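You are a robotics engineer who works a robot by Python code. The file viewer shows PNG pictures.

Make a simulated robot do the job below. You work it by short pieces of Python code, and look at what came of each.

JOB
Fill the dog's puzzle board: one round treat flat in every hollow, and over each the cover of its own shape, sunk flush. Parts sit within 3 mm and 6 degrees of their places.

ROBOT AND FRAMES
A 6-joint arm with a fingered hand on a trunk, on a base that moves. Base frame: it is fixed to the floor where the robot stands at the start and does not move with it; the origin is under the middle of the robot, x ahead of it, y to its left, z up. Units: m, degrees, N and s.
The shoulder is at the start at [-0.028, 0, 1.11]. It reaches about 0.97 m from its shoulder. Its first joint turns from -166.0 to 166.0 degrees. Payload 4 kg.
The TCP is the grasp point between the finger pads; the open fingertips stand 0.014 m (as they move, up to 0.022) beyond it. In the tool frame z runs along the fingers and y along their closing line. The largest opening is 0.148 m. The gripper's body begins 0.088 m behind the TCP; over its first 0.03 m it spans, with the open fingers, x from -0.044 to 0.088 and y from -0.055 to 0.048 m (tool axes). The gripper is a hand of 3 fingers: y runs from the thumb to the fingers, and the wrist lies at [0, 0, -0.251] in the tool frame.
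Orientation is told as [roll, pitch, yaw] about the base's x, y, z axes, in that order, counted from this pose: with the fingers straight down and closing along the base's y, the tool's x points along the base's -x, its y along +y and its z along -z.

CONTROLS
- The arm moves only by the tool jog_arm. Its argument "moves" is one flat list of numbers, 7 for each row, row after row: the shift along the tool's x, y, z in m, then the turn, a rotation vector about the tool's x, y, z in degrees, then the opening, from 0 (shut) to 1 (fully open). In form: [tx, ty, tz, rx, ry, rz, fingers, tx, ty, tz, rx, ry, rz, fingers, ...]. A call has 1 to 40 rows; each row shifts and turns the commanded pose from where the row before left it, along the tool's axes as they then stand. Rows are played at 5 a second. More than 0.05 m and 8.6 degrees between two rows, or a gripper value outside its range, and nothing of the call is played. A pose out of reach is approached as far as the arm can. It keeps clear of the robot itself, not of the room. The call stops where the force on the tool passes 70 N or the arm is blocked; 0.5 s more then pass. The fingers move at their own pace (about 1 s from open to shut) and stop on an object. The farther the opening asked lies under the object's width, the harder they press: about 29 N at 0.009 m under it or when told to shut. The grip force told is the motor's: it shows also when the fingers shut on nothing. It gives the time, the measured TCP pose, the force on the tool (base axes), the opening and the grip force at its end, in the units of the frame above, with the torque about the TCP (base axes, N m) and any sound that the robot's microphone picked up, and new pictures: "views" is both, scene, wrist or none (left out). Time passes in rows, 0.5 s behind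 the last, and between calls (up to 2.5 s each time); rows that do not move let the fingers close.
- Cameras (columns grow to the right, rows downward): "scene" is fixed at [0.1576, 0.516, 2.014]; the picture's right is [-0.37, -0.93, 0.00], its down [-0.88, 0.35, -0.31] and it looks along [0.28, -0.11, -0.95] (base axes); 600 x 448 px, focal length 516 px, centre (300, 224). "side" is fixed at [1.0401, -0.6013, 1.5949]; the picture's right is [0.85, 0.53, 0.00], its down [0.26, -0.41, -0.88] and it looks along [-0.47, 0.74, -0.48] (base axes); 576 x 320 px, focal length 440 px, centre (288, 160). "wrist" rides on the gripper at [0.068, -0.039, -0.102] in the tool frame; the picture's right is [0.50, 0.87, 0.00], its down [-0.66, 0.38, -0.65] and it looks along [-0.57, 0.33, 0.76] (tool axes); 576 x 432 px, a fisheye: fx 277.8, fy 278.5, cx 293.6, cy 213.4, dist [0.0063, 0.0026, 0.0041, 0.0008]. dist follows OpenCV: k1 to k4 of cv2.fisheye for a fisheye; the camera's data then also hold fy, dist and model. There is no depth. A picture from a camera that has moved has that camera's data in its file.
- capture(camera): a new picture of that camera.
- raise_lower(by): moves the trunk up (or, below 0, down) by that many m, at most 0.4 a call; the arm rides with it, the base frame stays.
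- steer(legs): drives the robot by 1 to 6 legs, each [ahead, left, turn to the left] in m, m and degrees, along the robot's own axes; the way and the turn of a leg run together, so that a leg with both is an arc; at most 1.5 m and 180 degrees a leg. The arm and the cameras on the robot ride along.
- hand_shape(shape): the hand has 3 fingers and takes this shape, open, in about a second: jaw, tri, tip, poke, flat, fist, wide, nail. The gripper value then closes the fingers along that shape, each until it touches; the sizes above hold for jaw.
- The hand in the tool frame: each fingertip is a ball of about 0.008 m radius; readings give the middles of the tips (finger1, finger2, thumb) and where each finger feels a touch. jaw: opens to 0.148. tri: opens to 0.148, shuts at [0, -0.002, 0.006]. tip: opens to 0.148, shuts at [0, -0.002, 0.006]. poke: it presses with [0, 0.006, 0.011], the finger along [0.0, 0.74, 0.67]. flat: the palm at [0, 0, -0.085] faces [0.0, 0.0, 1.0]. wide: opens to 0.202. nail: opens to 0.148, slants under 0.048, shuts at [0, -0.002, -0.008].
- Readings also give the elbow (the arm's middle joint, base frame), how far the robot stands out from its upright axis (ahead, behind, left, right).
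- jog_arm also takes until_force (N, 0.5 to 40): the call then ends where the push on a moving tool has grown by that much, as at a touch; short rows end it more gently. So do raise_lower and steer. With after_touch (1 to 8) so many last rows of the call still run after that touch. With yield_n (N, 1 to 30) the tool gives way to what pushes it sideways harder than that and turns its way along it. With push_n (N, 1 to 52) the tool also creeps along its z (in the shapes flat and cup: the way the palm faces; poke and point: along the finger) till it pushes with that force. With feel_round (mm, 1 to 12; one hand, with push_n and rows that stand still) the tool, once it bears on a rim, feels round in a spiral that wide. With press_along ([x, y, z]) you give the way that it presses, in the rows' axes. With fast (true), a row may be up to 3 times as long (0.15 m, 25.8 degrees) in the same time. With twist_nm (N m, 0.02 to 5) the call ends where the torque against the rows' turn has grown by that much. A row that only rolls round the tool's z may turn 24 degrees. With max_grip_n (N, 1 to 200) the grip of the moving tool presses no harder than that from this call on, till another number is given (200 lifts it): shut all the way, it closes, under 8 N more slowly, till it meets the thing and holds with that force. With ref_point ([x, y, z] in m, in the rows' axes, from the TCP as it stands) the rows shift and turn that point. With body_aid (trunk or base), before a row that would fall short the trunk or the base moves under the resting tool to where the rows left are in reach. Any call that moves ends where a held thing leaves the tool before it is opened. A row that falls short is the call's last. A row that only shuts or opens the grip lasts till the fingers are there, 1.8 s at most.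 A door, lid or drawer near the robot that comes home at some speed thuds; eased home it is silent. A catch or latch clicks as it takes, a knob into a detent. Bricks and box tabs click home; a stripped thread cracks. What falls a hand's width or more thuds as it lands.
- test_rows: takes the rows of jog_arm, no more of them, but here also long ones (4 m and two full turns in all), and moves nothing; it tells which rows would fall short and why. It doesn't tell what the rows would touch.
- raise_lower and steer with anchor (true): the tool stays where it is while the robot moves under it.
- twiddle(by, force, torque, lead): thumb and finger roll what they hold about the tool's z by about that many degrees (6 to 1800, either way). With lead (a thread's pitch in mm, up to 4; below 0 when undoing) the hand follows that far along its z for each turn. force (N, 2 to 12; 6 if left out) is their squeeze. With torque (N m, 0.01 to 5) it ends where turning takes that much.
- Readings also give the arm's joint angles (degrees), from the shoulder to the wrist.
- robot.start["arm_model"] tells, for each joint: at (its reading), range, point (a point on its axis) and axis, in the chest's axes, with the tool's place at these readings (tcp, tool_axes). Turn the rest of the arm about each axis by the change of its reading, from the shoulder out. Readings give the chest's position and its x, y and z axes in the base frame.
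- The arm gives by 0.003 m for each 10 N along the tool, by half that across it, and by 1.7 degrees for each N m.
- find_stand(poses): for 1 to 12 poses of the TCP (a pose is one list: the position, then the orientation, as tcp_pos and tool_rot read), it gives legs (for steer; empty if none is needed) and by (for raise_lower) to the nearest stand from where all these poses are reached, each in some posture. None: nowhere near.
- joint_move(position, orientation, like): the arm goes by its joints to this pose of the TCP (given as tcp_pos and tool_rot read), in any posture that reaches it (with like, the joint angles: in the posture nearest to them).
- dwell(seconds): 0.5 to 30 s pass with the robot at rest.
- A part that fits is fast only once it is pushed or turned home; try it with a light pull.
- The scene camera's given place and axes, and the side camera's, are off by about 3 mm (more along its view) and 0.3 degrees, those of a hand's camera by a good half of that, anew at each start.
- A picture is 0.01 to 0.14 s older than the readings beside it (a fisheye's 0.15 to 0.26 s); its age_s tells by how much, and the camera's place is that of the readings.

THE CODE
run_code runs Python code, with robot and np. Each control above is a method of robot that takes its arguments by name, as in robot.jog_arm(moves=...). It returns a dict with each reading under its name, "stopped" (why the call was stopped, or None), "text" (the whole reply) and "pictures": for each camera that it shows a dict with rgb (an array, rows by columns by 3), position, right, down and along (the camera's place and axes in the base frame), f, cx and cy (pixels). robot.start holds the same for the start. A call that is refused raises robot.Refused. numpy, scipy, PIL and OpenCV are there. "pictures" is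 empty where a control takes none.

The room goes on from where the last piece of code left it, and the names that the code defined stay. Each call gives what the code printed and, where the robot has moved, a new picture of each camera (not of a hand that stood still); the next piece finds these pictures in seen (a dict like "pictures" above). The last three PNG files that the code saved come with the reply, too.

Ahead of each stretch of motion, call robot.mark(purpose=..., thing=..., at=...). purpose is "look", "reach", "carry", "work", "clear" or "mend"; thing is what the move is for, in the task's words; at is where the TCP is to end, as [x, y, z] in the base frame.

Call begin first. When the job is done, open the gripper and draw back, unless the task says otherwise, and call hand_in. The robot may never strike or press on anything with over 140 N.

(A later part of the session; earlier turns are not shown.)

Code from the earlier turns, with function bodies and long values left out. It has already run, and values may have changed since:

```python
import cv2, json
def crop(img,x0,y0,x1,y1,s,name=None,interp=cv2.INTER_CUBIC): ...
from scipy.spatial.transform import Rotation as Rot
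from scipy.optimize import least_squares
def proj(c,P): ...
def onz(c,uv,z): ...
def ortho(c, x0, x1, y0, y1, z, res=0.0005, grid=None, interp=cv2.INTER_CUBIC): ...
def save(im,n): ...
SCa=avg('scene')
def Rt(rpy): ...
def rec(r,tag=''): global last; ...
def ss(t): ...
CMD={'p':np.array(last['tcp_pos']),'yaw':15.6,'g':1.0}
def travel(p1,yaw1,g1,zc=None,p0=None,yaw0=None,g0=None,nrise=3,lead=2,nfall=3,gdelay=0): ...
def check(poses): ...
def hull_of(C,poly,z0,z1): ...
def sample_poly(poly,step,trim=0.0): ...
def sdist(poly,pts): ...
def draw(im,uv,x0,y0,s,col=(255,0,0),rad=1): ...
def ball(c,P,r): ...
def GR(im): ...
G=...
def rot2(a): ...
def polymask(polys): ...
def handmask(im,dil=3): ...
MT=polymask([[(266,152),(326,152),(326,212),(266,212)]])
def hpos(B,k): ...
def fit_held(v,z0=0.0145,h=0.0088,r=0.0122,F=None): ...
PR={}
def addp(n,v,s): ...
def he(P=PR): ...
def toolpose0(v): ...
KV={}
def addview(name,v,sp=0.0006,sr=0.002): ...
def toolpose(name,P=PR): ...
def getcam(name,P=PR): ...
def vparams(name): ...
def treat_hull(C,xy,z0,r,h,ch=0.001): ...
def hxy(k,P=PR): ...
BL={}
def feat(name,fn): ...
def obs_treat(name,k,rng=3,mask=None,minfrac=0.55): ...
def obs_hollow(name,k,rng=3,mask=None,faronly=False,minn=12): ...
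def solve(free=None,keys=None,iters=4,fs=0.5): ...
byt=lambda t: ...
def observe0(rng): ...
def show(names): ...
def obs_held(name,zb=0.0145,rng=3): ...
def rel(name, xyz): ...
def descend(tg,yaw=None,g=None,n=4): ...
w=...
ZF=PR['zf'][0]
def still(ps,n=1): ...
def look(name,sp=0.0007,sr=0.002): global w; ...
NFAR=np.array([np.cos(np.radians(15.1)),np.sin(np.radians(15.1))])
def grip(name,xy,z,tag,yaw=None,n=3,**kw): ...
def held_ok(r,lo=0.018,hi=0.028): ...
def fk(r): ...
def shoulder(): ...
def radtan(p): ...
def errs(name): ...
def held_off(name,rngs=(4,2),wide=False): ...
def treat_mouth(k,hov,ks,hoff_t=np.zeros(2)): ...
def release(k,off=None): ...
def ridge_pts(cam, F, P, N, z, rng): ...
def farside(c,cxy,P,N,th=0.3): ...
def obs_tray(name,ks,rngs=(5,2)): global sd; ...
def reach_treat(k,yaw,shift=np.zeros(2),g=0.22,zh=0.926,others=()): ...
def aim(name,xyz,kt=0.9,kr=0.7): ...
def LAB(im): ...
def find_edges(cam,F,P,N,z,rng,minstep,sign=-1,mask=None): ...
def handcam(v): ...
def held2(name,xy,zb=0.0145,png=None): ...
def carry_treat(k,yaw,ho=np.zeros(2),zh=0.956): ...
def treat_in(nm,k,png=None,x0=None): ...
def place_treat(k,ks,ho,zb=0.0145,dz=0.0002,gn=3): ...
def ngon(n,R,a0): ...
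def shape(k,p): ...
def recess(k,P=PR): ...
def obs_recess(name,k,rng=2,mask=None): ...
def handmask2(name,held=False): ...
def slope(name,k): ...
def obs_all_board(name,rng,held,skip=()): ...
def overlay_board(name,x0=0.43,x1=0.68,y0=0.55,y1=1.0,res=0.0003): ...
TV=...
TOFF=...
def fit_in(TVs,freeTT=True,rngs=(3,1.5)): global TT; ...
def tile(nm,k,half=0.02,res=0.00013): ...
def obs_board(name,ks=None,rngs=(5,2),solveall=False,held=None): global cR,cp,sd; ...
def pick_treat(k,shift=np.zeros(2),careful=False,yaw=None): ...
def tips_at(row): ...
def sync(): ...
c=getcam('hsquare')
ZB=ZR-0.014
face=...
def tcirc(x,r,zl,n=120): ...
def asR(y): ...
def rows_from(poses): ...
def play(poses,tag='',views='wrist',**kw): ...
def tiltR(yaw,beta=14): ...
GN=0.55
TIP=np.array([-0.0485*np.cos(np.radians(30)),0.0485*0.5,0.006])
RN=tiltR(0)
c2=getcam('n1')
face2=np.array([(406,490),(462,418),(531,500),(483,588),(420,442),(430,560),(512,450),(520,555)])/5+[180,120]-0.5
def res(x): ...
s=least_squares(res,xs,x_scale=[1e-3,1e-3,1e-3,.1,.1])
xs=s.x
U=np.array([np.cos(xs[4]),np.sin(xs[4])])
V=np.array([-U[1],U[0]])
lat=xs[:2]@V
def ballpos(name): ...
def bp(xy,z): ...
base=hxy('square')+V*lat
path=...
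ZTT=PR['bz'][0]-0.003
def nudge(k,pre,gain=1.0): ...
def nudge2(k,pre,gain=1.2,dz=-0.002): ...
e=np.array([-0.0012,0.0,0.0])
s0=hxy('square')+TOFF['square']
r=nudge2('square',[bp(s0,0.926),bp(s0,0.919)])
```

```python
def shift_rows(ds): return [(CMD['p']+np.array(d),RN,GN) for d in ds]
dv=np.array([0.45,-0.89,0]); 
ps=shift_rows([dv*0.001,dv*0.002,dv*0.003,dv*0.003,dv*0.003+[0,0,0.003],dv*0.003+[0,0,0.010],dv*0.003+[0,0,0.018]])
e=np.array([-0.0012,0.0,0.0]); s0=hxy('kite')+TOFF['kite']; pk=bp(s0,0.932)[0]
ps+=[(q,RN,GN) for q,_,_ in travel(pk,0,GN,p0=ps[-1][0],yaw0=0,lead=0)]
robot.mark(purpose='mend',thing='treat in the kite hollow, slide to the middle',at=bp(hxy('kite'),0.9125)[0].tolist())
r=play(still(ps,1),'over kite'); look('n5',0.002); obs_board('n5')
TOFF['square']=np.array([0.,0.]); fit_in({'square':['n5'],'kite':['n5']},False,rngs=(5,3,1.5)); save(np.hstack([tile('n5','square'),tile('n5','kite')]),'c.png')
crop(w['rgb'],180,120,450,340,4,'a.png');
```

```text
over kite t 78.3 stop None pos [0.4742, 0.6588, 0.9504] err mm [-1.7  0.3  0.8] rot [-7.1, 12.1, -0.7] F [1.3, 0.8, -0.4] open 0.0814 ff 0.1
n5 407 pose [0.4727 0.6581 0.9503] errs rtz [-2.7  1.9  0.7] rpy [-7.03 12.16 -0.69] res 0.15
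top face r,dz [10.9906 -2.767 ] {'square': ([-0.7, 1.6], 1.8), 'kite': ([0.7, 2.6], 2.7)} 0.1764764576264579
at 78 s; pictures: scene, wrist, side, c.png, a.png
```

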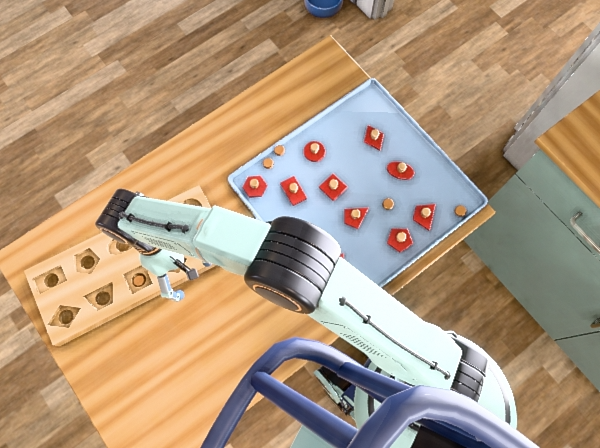

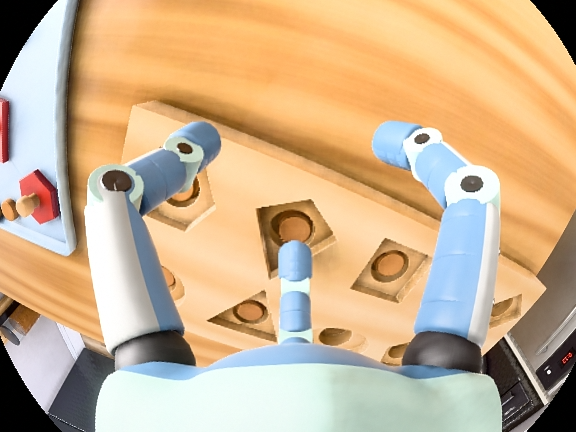

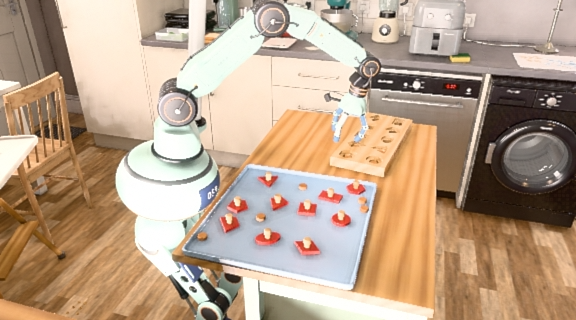

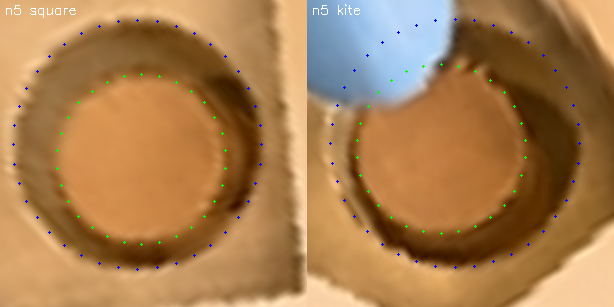

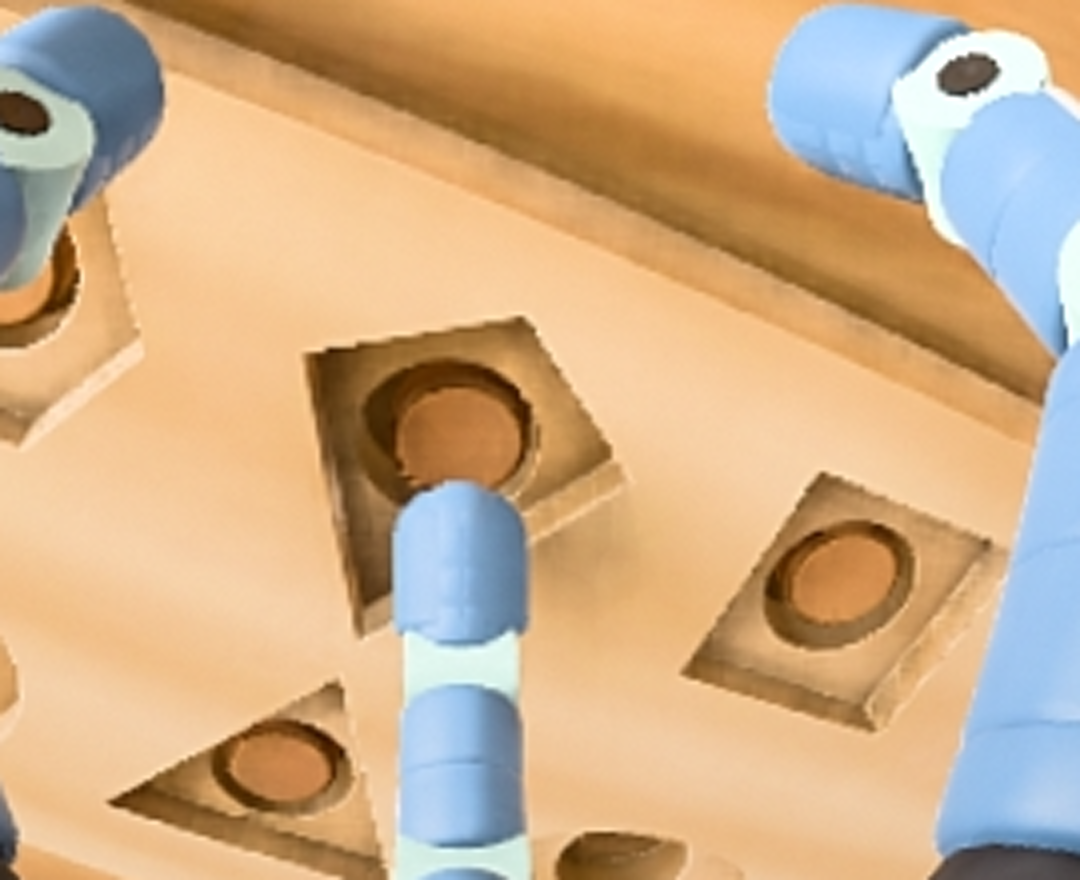

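```python
def stroke(k,L=0.008,dz=-0.002):
    u=TOFF[k]/np.linalg.norm(TOFF[k]); s0=hxy(k)+u*0.0048; zc=ZTT+0.0085; z=zc+dz
    ps=[bp(s0,0.924),bp(s0,zc+0.003),bp(s0,zc-0.0005),bp(s0,z)]+[bp(s0-u*L*f,z) for f in (0.25,0.5,0.75,1,1)]
    return ps+[bp(s0-u*L,z+0.003),bp(s0-u*L,z+0.011),bp(s0-u*L,z+0.020)]
e=np.array([-0.002,-0.0003,0.0]); r=play(stroke('kite'),'nudge kite')
e=np.array([-0.001,0.0,0.0]); u=TOFF['tri']/np.linalg.norm(TOFF['tri'])
robot.mark(purpose='mend',thing='treat in the triangle hollow, slide to the middle',at=bp(hxy('tri'),0.9125)[0].tolist())
ps=[(q,RN,GN) for q,_,_ in travel(bp(hxy('tri')+u*0.0048,0.931)[0],0,GN,yaw0=0,lead=0)]
r=play(still(ps+stroke('tri',0.0075),1),'nudge tri'); look('n6',0.002); obs_board('n6')
for k in ('kite','tri'): TOFF[k]=TOFF[k]*0.4
fit_in({'tri':['n6'],'kite':['n6']},False,rngs=(5,3,1.5)); save(np.hstack([tile('n6','tri'),tile('n6','kite')]),'c.png')
```

```text
nudge kite t 81.0 stop None pos [0.475, 0.651, 0.9488] err mm [-0.2 -2.1  0.7] rot [-7.2, 12.2, -0.7] F [-0.4, 0.6, 0.0] open 0.082 ff 0.0
nudge tri t 84.4 stop None pos [0.5601, 0.6633, 0.9497] err mm [-1.8 -2.1  1.6] rot [-7.2, 12.2, -0.7] F [0.0, 0.0, 0.6] open 0.0821 ff 0.0
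n6 650 pose [0.5599 0.6642 0.9504] errs rtz [-2.3  0.3  2.4] rpy [-7.2  12.12 -0.74] res 0.17
top face r,dz [10.9906 -2.767 ] {'tri': ([1.5, 0.2], 1.5), 'kite': ([0.6, 0.5], 0.8)} 0.16115524915547264
at 84 s; pictures: scene, wrist, side, c.png
```

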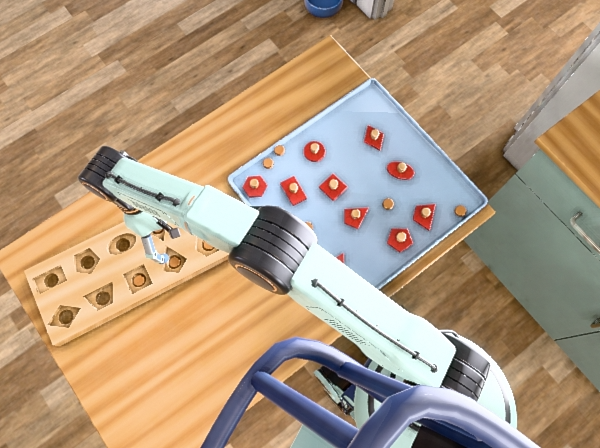

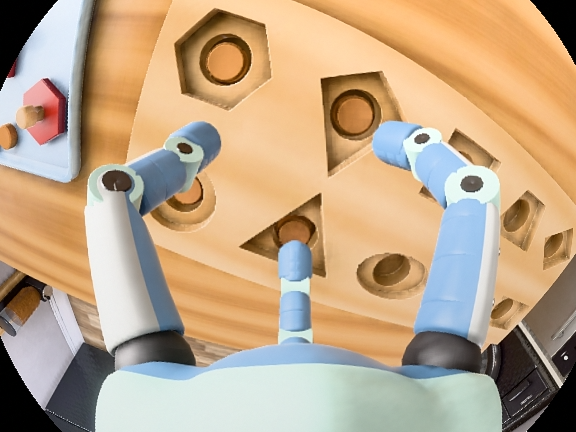

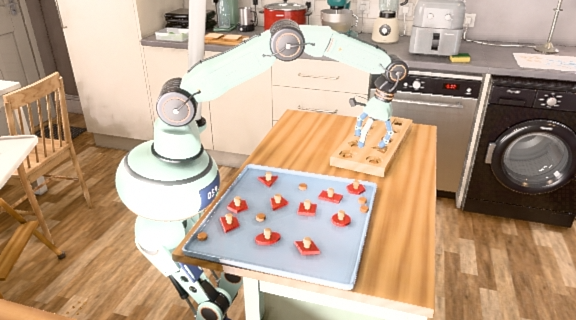

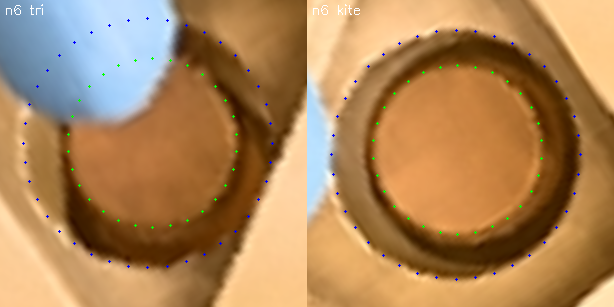

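```python
def RED(im): im=im.astype(float); return (im[...,0]-im[...,1])/(im[...,0]+im[...,1]+40)*200
def knobmask(im,d=2):
    f=im.astype(float); m=((f[...,0]>f[...,2]+25)&(f[...,1]>f[...,2]+12)&(f[...,1]>0.55*f[...,0])).astype(np.uint8)
    m=cv2.morphologyEx(m,cv2.MORPH_OPEN,np.ones((3,3),np.uint8)); return cv2.dilate(m,np.ones((2*d+1,2*d+1),np.uint8))
def handonly(name):
    m=handmask2(name); n,lab=cv2.connectedComponents(m); box=polymask([[(80,135),(500,135),(500,431),(80,431)]]); return m&box
MH=handonly('rtri')|handonly('htri')|MT
MO=polymask([[(80,165),(103,110),(135,88),(165,105),(160,200),(195,340),(270,335),(272,268),(318,268),(320,335),(410,335),(440,200),(428,105),(455,88),(490,115),(515,170),(500,431),(90,431)]])
# initial poses from the scene map: centre and the direction of the shape's own +x
def sp(a,b): return onz(getcam('scene'),proj(SCa,np.array([0.80-b*0.0005,0.5-a*0.0005,0.891])),0.894)[:2]
CV={'hex':[(92,306),(148,318),(163,378),(119,425),(66,407),(53,354)],'rect':[(221,390),(297,383),(313,513),(237,522)],'square':[(384,480),(474,440),(513,526),(422,567)],
'dia':[(732,268),(782,342),(729,415),(677,343)],'tri':[(236,836),(366,816),(320,935)],'pent':[(616,790),(684,818),(679,891),(606,908),(569,847)],
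'kite':[(560,659),(452,623),(425,686),(472,735)],'trap':[(854,759),(773,862),(724,790),(773,731)]}
CLR=0.0015
addp('ct',[0.008],0.002); addp('bias3',[0],0.3)
def cover_poly(k,P=PR,pose=None): p=P['c_'+k] if pose is None else pose; return p[:2]+shape(k,P['cs_'+k])@rot2(np.degrees(p[2])).T
for k in G:
    addp('cs_'+k,PR['rs_'+k]*0.92,0.003)
    if k in CV:
        V=np.array([sp(*q) for q in CV[k]]); best=None
        for a in range(0,360,15):
            s=least_squares(lambda x:np.linalg.norm(cover_poly(k,pose=x)[:,None]-V[None],axis=2).min(0),[*V.mean(0),np.radians(a)])
            if best is None or s.cost<best.cost-1e-9: best=s
        x=best.x
    elif k=='circle': x=np.r_[sp(434,301),0]
    else: x=np.r_[sp(775,545),np.radians(-47)]
    addp('c_'+k,x,[0.05,0.05,1 if k!='circle' else 1e-4])
def obs_cover(name,k,rng=2,mask=None,minfrac=0.25):
    c=getcam(name); z0=PR['zf'][0]; z1=z0+PR['ct'][0]; BL.pop((name,'C'+k),None)
    Pp,N=sample_poly(hull_of(c['position'],cover_poly(k),z0,z1),0.003,0.002)
    u=proj(c,np.c_[Pp,np.full(len(Pp),z1)])
    if ((u[:,0]>0)&(u[:,0]<576)&(u[:,1]>0)&(u[:,1]<432)).mean()<minfrac: return 0
    e,sc=find_edges(c,feat(name,RED),Pp,N,z1,rng,12,mask=mask)
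    if len(e)<minfrac*len(Pp): return 0
    def f(P):
        c=getcam(name,P); z0=P['zf'][0]; z1=z0+P['ct'][0]
        return sdist(hull_of(c['position'],cover_poly(k,P),z0,z1),onz(c,e,z1)[:,:2])*sc-P['bias3'][0]
    BL[(name,'C'+k)]=(vparams(name)+['c_'+k,'cs_'+k,'zf','ct','bias3'],f,0.7 if name!='scene' else 0.4); return len(e)
def cslope(name,k): c=getcam(name); return np.linalg.norm(PR['c_'+k][:2]-c['position'][:2])/(c['position'][2]-0.89)
INTRAY=set(G)
def obs_covers(name,rng,M=None,skip=()):
    im=SCa['rgb'] if name=='scene' else KV[name]['rgb']
    M=knobmask(im,1) if name=='scene' else knobmask(im)|(M if M is not None else MO if name in('start','standA') else MH)
    return {k:obs_cover(name,k,rng,M) for k in INTRAY if k not in skip and cslope(name,k)<2.3}
TRV=['scene','start','standA','l5','h2','g2','h_t1','h_t3','g_t3','h_t4','g_t4']
for rng in (5,3,2):
    for nm in TRV: n=obs_covers(nm,rng if nm!='scene' else min(rng,2))
    sd=solve(free=[a for a in PR if a[:2] in('c_','cs') or a in('ct','bias3','v_g2','v_g_t3','v_g_t4')],iters=2)
sd=solve(iters=2); cp,cR=he()
show(['he','zf','ct','bias','bias3','treat','board','bz'])
for k in G: print(k,PR['c_'+k][:2],np.degrees(PR['c_'+k][2]).round(2),np.degrees(sd['c_'+k][2]).round(2),'cover',np.round(PR['cs_'+k]*1000,2),'recess',np.round(PR['rs_'+k]*1000,2),'gap',np.round(-sdist(shape(k,PR['rs_'+k]),sample_poly(shape(k,PR['cs_'+k]),0.002)[0]).max()*1000,2),[n for n in TRV if (n,'C'+k) in BL])
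def overlay_covers(name,s=2):
    im=crop(KV[name]['rgb'],0,0,576,432,s); c=getcam(name)
    for k in INTRAY:
        Pp=sample_poly(cover_poly(k),0.004)[0]; draw(im,proj(c,np.c_[Pp,np.full(len(Pp),PR['zf'][0]+PR['ct'][0])]),0,0,s,(0,255,0))
    return im
save(overlay_covers('h_t4'),'a.png'); save(overlay_covers('l5'),'b.png')
save(np.hstack([crop(KV['l5']['rgb'],490,50,576,170,7),crop(KV['l5']['rgb'],95,85,185,205,7)]),'c.png')
```

```text
he [-0.07 -1.45 -4.84  1.38  1.4  -2.42] +- [0.38 0.36 0.57 0.55 0.62 1.07]
zf [886.11] +- [0.5]
ct [8.56] +- [0.25]
bias [-448.1  -343.85] +- [73.31 91.97]
bias3 [-127.2] +- [111.24]
treat [12.69 10.69] +- [0.07 0.18]
board [549.   767.02 111.03] +- [0.45 0.51 1.11]
bz [907.11   8.99] +- [0.69 0.1 ]
circle [0.6513 0.2864] -0.0 0.01 cover [25.51] recess [26.75] gap 1.24 ['scene', 'start', 'standA', 'l5', 'h2', 'g2', 'h_t3', 'h_t4']
tri [0.371  0.3522] 9.52 1.54 cover [36.36] recess [39.19] gap 1.42 ['scene', 'standA']
oval [0.5291 0.1191] -45.05 1.02 cover [19.87 31.87] recess [21.27 33.68] gap 1.39 ['scene', 'start', 'h_t1', 'h_t4', 'g_t4']
pent [0.3767 0.1919] -25.49 3.79 cover [29.91] recess [31.64] gap 1.4 ['scene', 'start']
rect [0.5761 0.3706] 96.66 0.9 cover [18.15 31.62] recess [20.06 32.81] gap 1.19 ['scene', 'start', 'standA', 'h2']
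hex [0.6202 0.45  ] 43.2 2.54 cover [28.79] recess [30.53] gap 1.5 ['scene', 'start', 'standA']
kite [0.4643 0.2643] 281.2 0.52 cover [38.69  9.73 27.41 28.38] recess [40.98 10.24 29.1  30.06] gap 1.13 ['scene', 'start', 'standA', 'l5', 'h2']
square [0.55   0.2811] 22.58 0.58 cover [23.83] recess [24.96] gap 1.13 ['scene', 'start', 'standA', 'h2', 'g2', 'h_t1']
trap [0.408  0.1157] 232.43 1.27 cover [20.42 33.68 22.28 17.12] recess [20.97 34.32 23.04 17.51] gap 0.42 ['scene', 'start']
dia [0.6309 0.1396] 89.87 0.31 cover [26.33 36.7 ] recess [27.62 37.79] gap 0.65 ['scene', 'start', 'standA', 'l5', 'h2', 'g2', 'h_t1', 'h_t3', 'g_t3', 'h_t4', 'g_t4']
at 84 s; pictures: a.png, b.png, c.png
```

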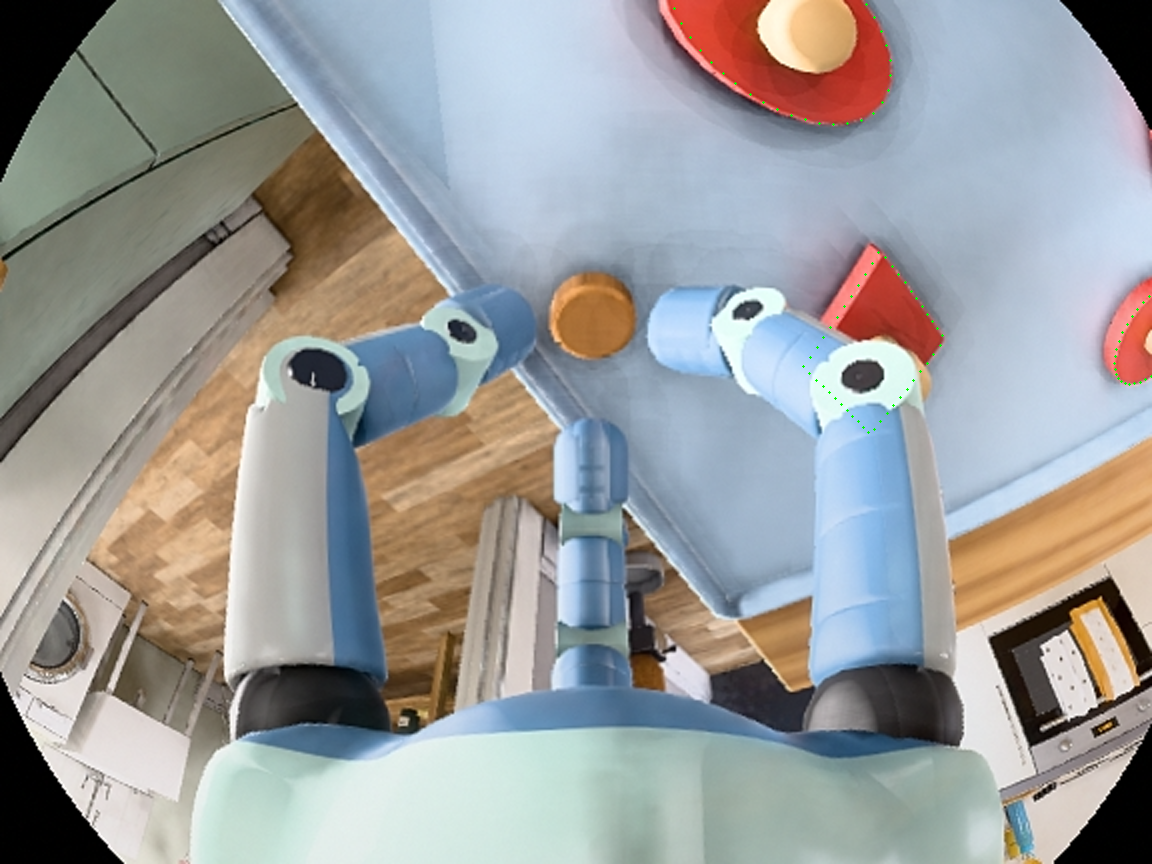

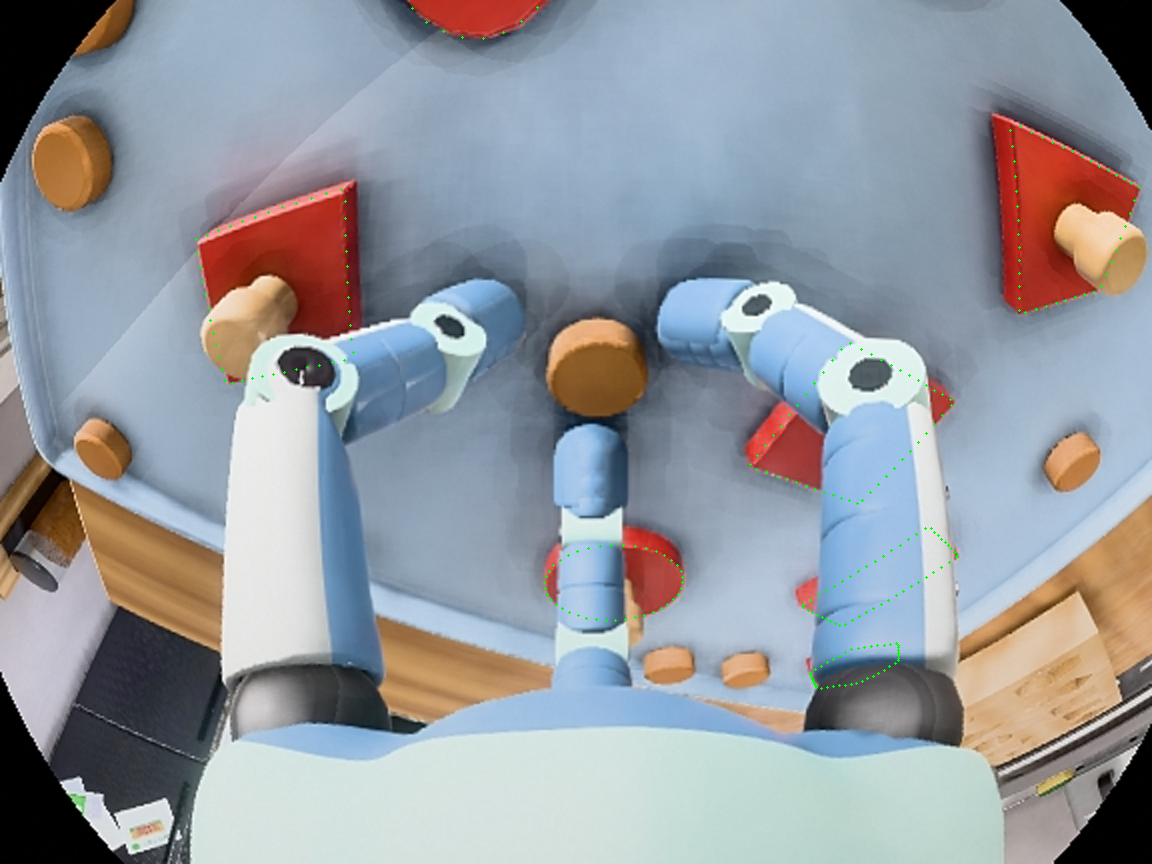

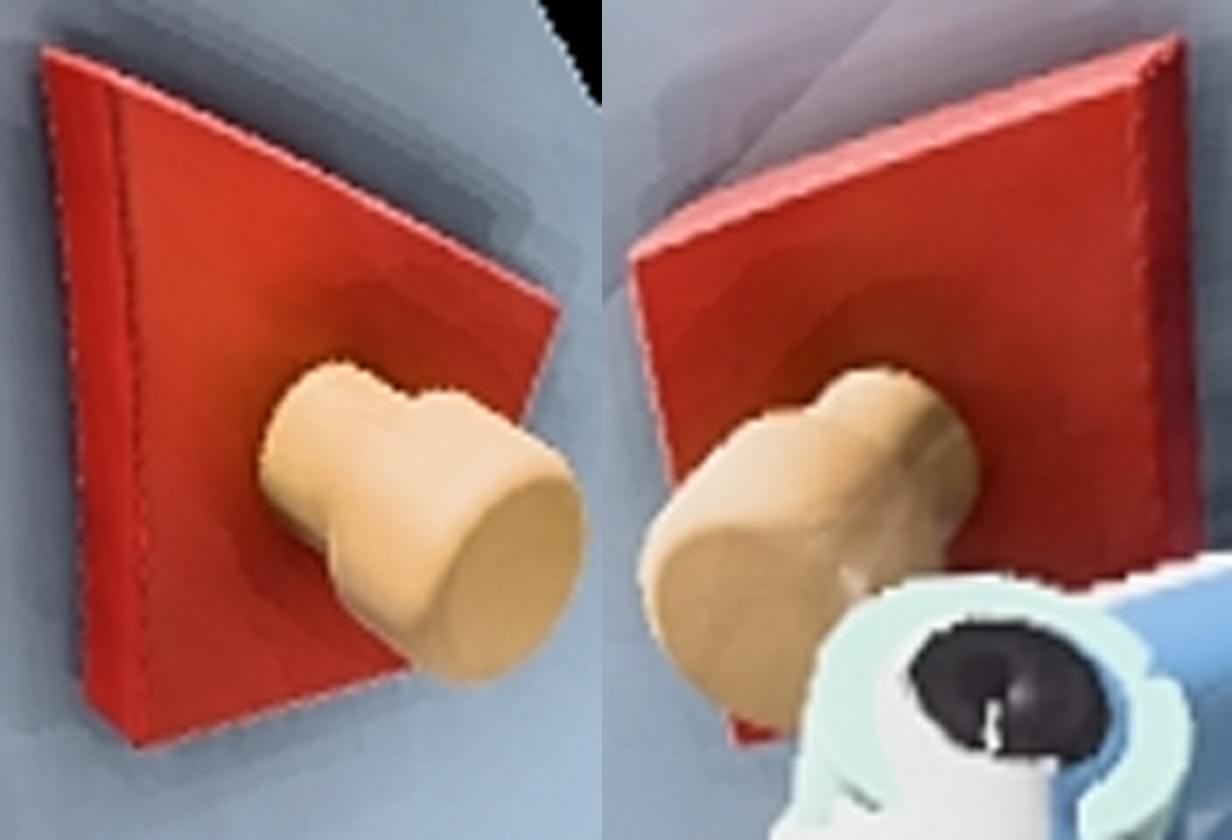

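```python
def level(ps,n=5):
    # blend from the present (tilted) attitude into the planned ones
    D=Rot.from_matrix(CMD['R']@Rt([0,0,CMD['yaw']]).T).as_rotvec(); out=[]
    for i,(q,y,g) in enumerate(ps):
        f=1-float(ss((i+1)/n)); out.append((q,y if f==0 else Rot.from_rotvec(D*f).as_matrix()@Rt([0,0,y]),g))
    return out
def reach_treat(k,yaw,shift=np.zeros(2),g=0.22,zh=0.926,others=(),lead=1):
    t=PR[k]+shift; robot.mark(purpose='reach',thing='treat',at=[*t,0.901])
    ps=still(level(travel([*t,zh],yaw,g,zc=0.958,nrise=2,lead=lead)),2); ck=check(ps); print(len(ps),ck); assert ck.startswith('every')
    r=play(ps,'hover '+k); look('h_'+k,0.001); obs_tray('h_'+k,[k]+list(others))
    c=getcam('h_'+k); x,y=PR[k]; print(k,PR[k])
    save(ortho(c,x-0.06,x+0.06,y-0.08,y+0.08,ZF,0.00015,0.01),'b.png')
save(ortho(getcam('start'),0.33,0.45,-0.05,0.11,ZF,0.00015,0.01),'a.png')
reach_treat('t7',-15,NFAR*0.003,lead=0)
```

```text
21 every row is in reach
hover t7 t 89.0 stop None pos [0.3884, 0.0345, 0.9284] err mm [-0.3 -0.9  2.4] rot [0.2, 0.1, -15.1] F [-0.7, 0.4, -0.2] open 0.0327 ff 0.0
h_t7 {'t7': 43} pose [0.3882 0.0357 0.9285] errs rtz [-0.5 -0.1  2.5] rpy [  0.14   0.09 -15.03] res [0.26]
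t7 [0.3858 0.0345]
at 89 s; pictures: scene, wrist, side, a.png, b.png
```

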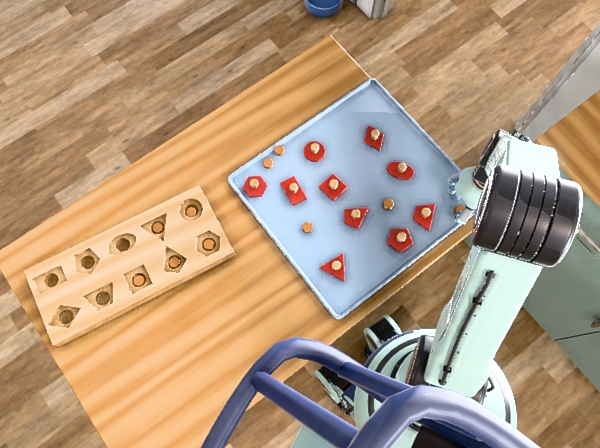

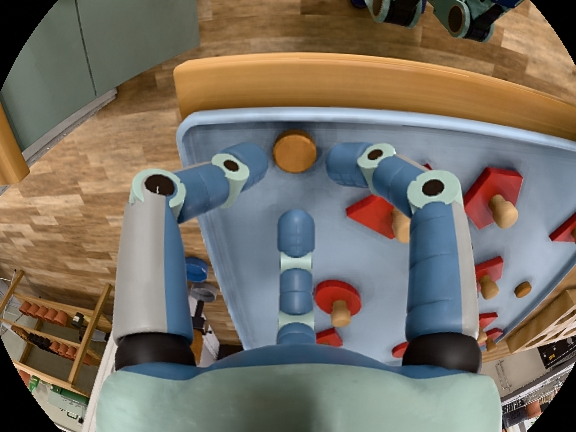

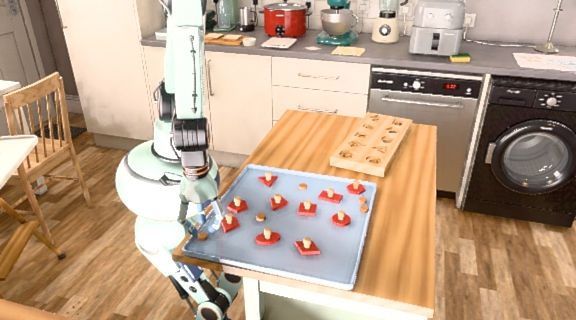

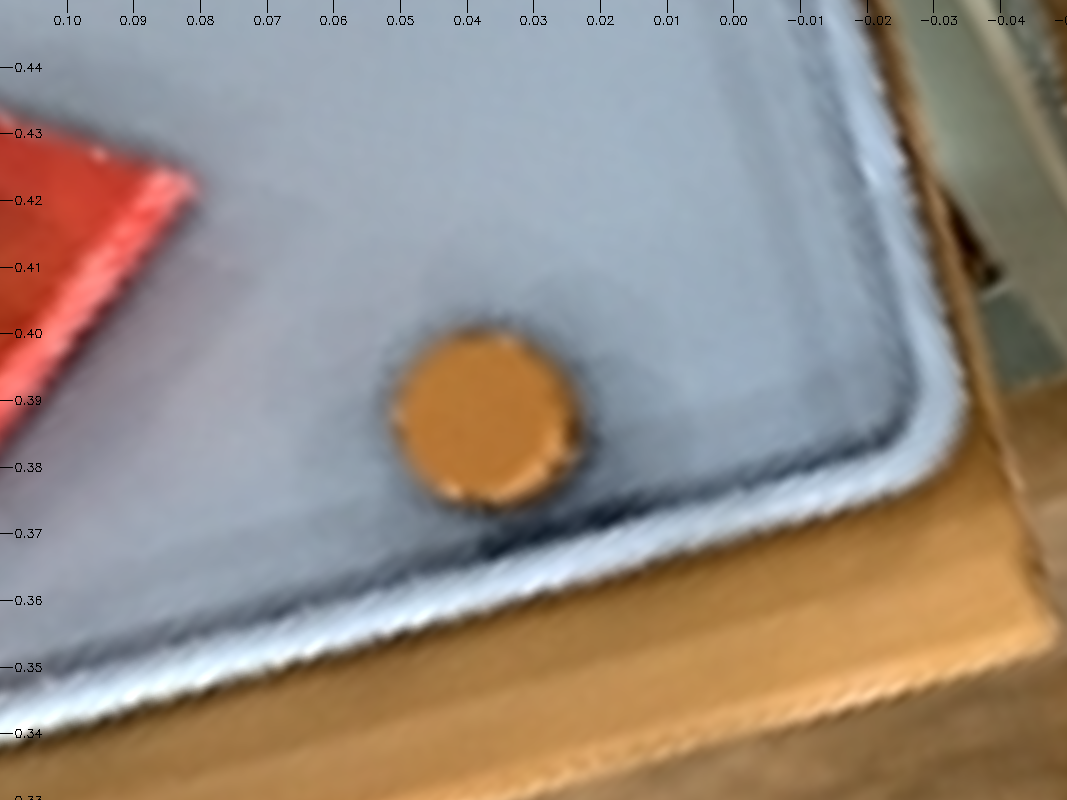

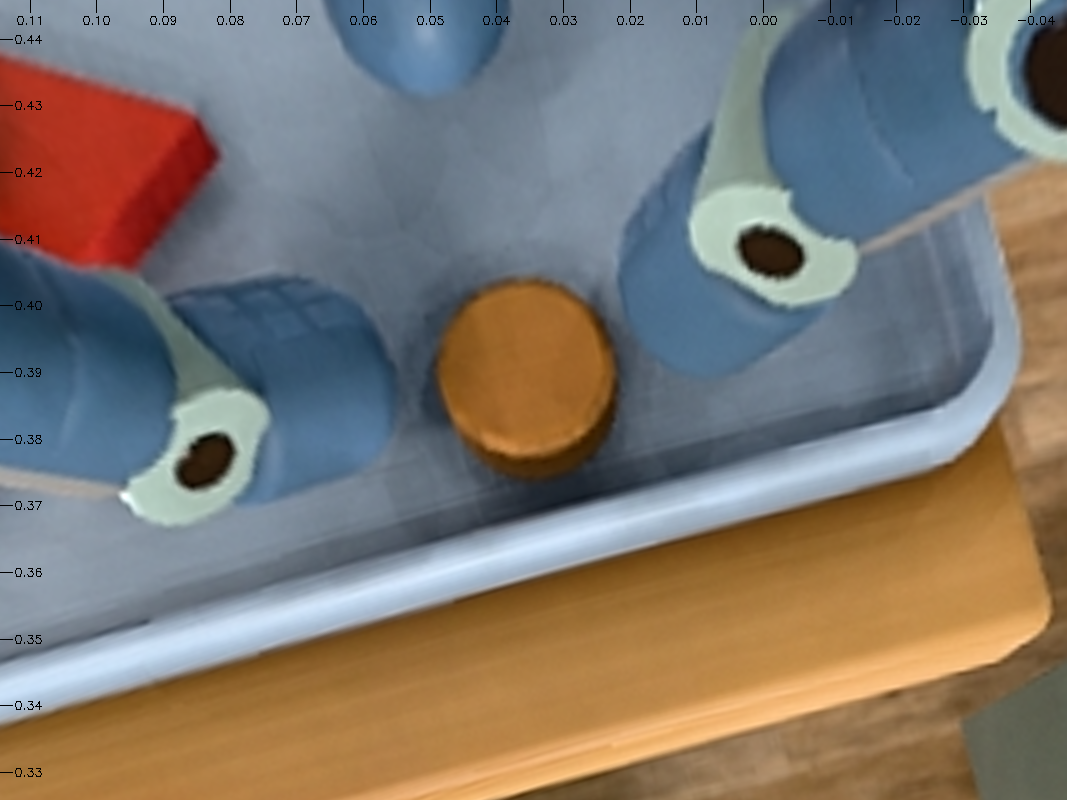

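```python
def pick_treat(k,shift=np.zeros(2),yaw=None):
    tg=aim('h_'+k,np.r_[PR[k]+shift,ZF+0.0138],kt=0.6,kr=0.7); yaw=CMD['yaw'] if yaw is None else yaw
    r=play(descend(tg,yaw,n=4),'down '+k,until_force=4); print(r.get('touch'))
    assert r['tcp_pos'][2]<0.9022
    tg=CMD['p'].copy(); 
    if r['stopped']: tg[2]=min(tg[2],0.9002)
    elif r['tcp_pos'][2]>0.9008 and not r.get('touch'): tg[2]-=r['tcp_pos'][2]-0.9003
    r=play([(tg,yaw,CMD['g'])]*int(abs(tg[2]-CMD['p'][2])>2e-4)+[(tg,yaw,0.0)],'grip '+k,max_grip_n=8)
    print(r.get('touch'),r['fingertips']); look('g_'+k,0.001); assert held_ok(r)
    zb=float(np.clip(toolpose('g_'+k)[0][2]-ZF,0.0140,0.016))
    return held2('g_'+k,rot2(-CMD['yaw'])@(-shift*0.6),zb,'c.png'),zb
ho,zb=pick_treat('t7',NFAR*0.005); print(zb)
```

```text
down t7 t 90.5 stop None pos [0.3897, 0.0353, 0.9003] err mm [-1.3 -0.3  0.8] rot [0.2, 0.1, -15.2] F [0.7, 0.7, 0.5] open 0.0328 ff 0.0
None
grip t7 t 91.4 stop None pos [0.3897, 0.0356, 0.9008] err mm [-1.3  0.   1.3] rot [0.2, 0.1, -15.2] F [-0.5, 0.7, 2.2] open 0.0189 ff 4.6
[[0.0158, 0.0087, 0.0113], [-0.007, 0.0053, 0.0059], [0.001, -0.0156, 0.0101]] [[0.0186, 0.0114, 0.0069], [-0.0124, 0.0085, 0.0059], [-0.0004, -0.0196, 0.0076]]
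held g_t7 [-3.31 -0.17] 59 0.16
0.015074559165793477
at 91 s; pictures: scene, wrist, side, c.png
```

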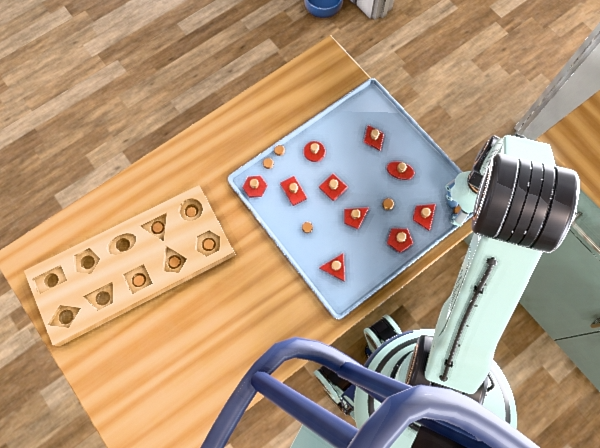

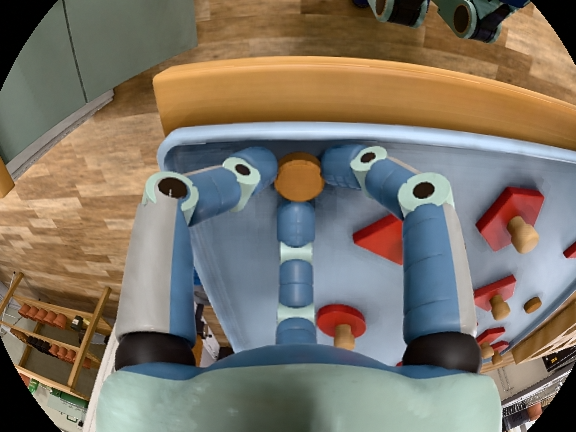

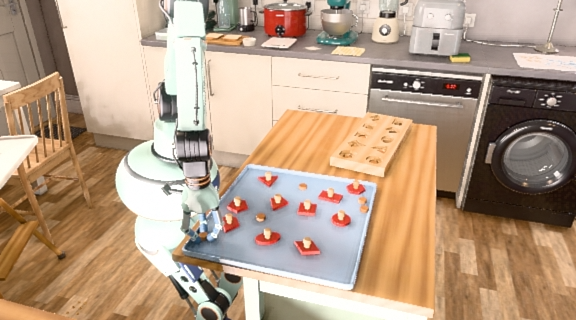

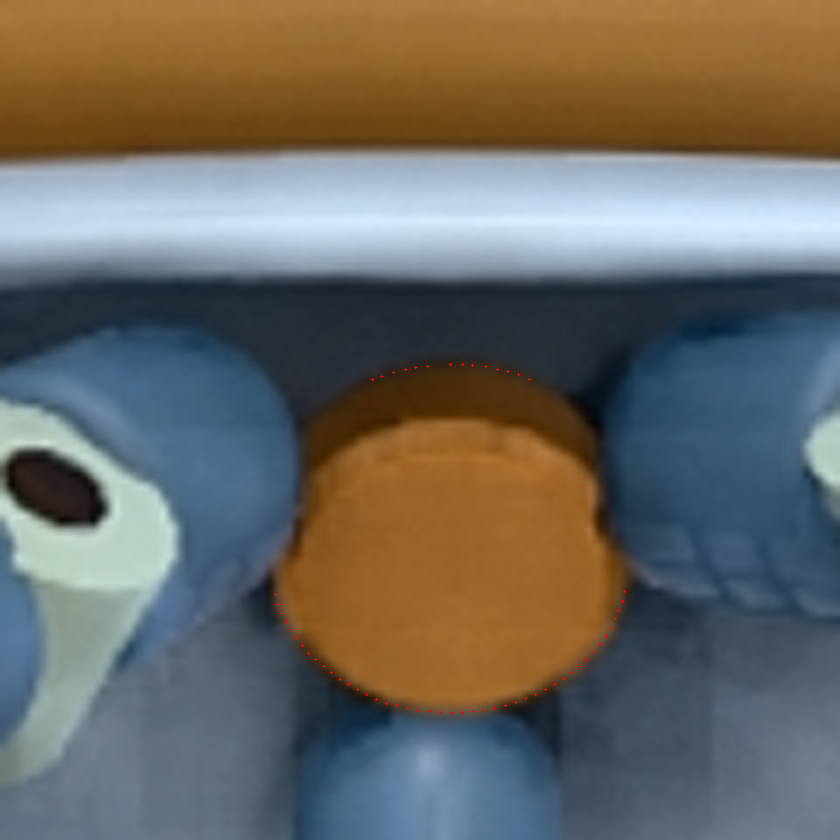

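```python
r=carry_treat('trap',10,ho); print(r['fingertips']); obs_board('htrap'); ho=held2('htrap',ho,zb,'a.png')
```

```text
27 every row is in reach
hover trap t 97.0 stop None pos [0.4957, 0.8444, 0.957] err mm [-2.5 -1.8  1. ] rot [-0.2, 0.0, 10.1] F [-0.4, 0.7, 0.1] open 0.019 ff 7.5
[[0.0134, 0.007, 0.0055], [-0.0081, 0.005, 0.006], [0.0013, -0.0121, 0.0064]]
[[0.0167, 0.0098, 0.0061], [-0.0124, 0.0074, 0.005], [0.0, -0.0179, 0.0068]]
htrap 495 pose [0.4967 0.8452 0.9566] errs rtz [-1.7  0.6  0.6] rpy [-0.22  0.07 10.04] res 0.12
held htrap [-2.83  0.24] 57 0.41
at 97 s; pictures: scene, wrist, side, a.png
```

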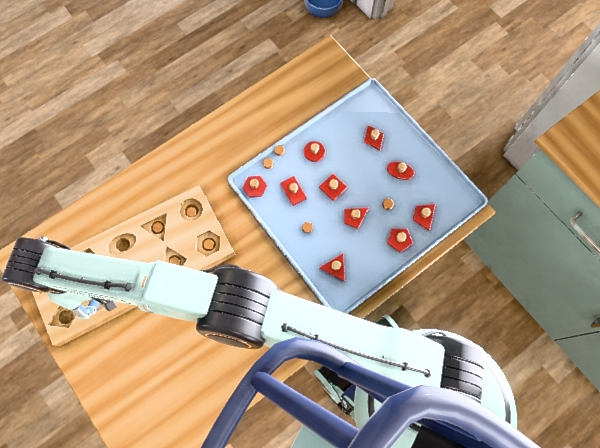

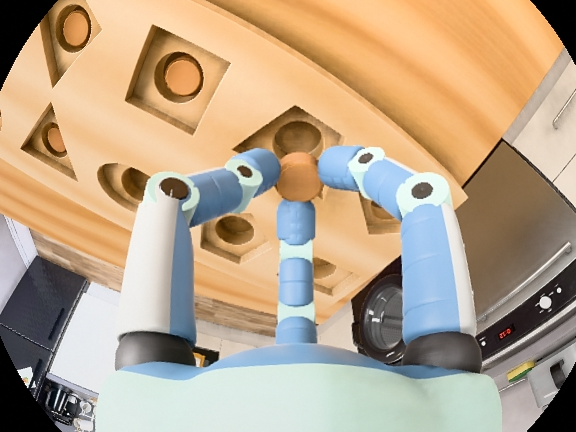

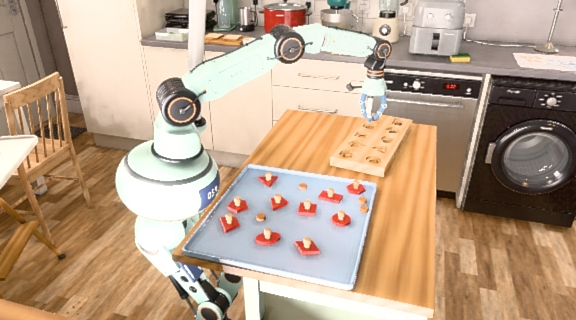

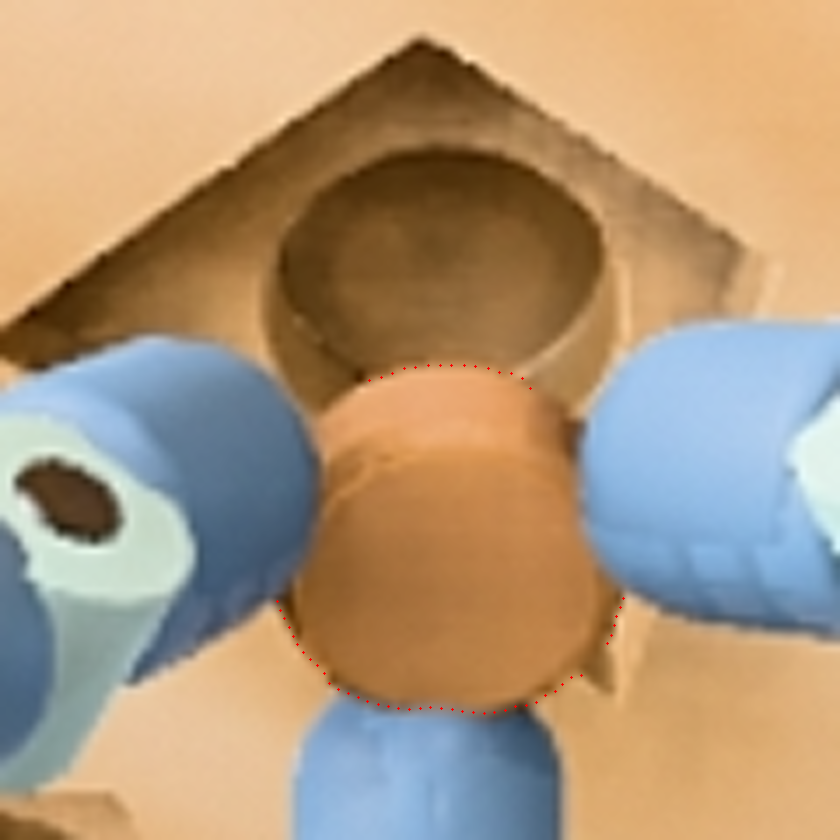

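```python
def place_treat(k,ho,zb=0.0145,lead=1.3):
    ZT=PR['bz'].sum(); hw=rot2(CMD['yaw'])@ho*lead
    tg=aim('h'+k,np.r_[hxy(k)-hw,ZT+0.0148],kt=0.6,kr=0.7)
    r=play(still(descend(tg,n=3),1),'low '+k); nm='l'+k; look(nm,0.0015); obs_board(nm)
    pe=0.6*toolpose(nm)[0]+0.4*KV[nm]['T0'][0]
    off=hxy(k)-pe[:2]-hw; print('OFF mm',np.round(off*1000,2),r.get('touch'))
    assert np.linalg.norm(off)<0.0035 and not r['stopped']
    release(k,off if np.linalg.norm(off)>0.0008 else None); obs_board('r'+k); print('at release',np.round((hxy(k)-toolpose('r'+k)[0][:2]-hw)*1000,2))
    TOFF[k]=treat_in('r'+k,k); fit_in({k:['r'+k]},False); save(tile('r'+k,k),'b.png')
ho=np.array([-0.0031,0.0])
place_treat('trap',ho,zb)
fit_in({'square':['htrap','rtrap']},False)
```

```text
low trap t 97.9 stop None pos [0.499, 0.8468, 0.9295] err mm [-0.9 -0.1 -1. ] rot [-0.1, 0.0, 10.1] F [0.3, -0.2, -0.9] open 0.0191 ff 8.0
ltrap 469 pose [0.4993 0.8462 0.9328] errs rtz [-1.   0.1  2.3] rpy [-0.15  0.01 10.04] res 0.14
OFF mm [-0.53 -0.2 ] [[0.013, 0.0068, 0.0051], [-0.0084, 0.005, 0.0059], [0.0015, -0.0129, 0.0054]]
release trap t 98.9 stop None pos [0.4989, 0.8466, 0.9296] err mm [-1.  -0.3 -0.9] rot [-0.1, 0.0, 10.1] F [-0.6, -0.2, -0.2] open 0.0324 ff 0.0
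None
rtrap 416 pose [0.4994 0.8459 0.9313] errs rtz [-1.1 -0.2  0.8] rpy [-0.13 -0.02 10.03] res 0.14
at release [-0.5   0.24]
treat in trap offset mm [-1.  -2.4] 2.6
top face r,dz [10.9906 -2.767 ] {'trap': ([-1.3, -3.0], 3.3)} 0.2403333394467213
top face r,dz [10.9906 -2.767 ] {'square': ([-0.4, 1.9], 1.9)} 0.15941079755366774
at 99 s; pictures: scene, wrist, side, a.png, b.png
```

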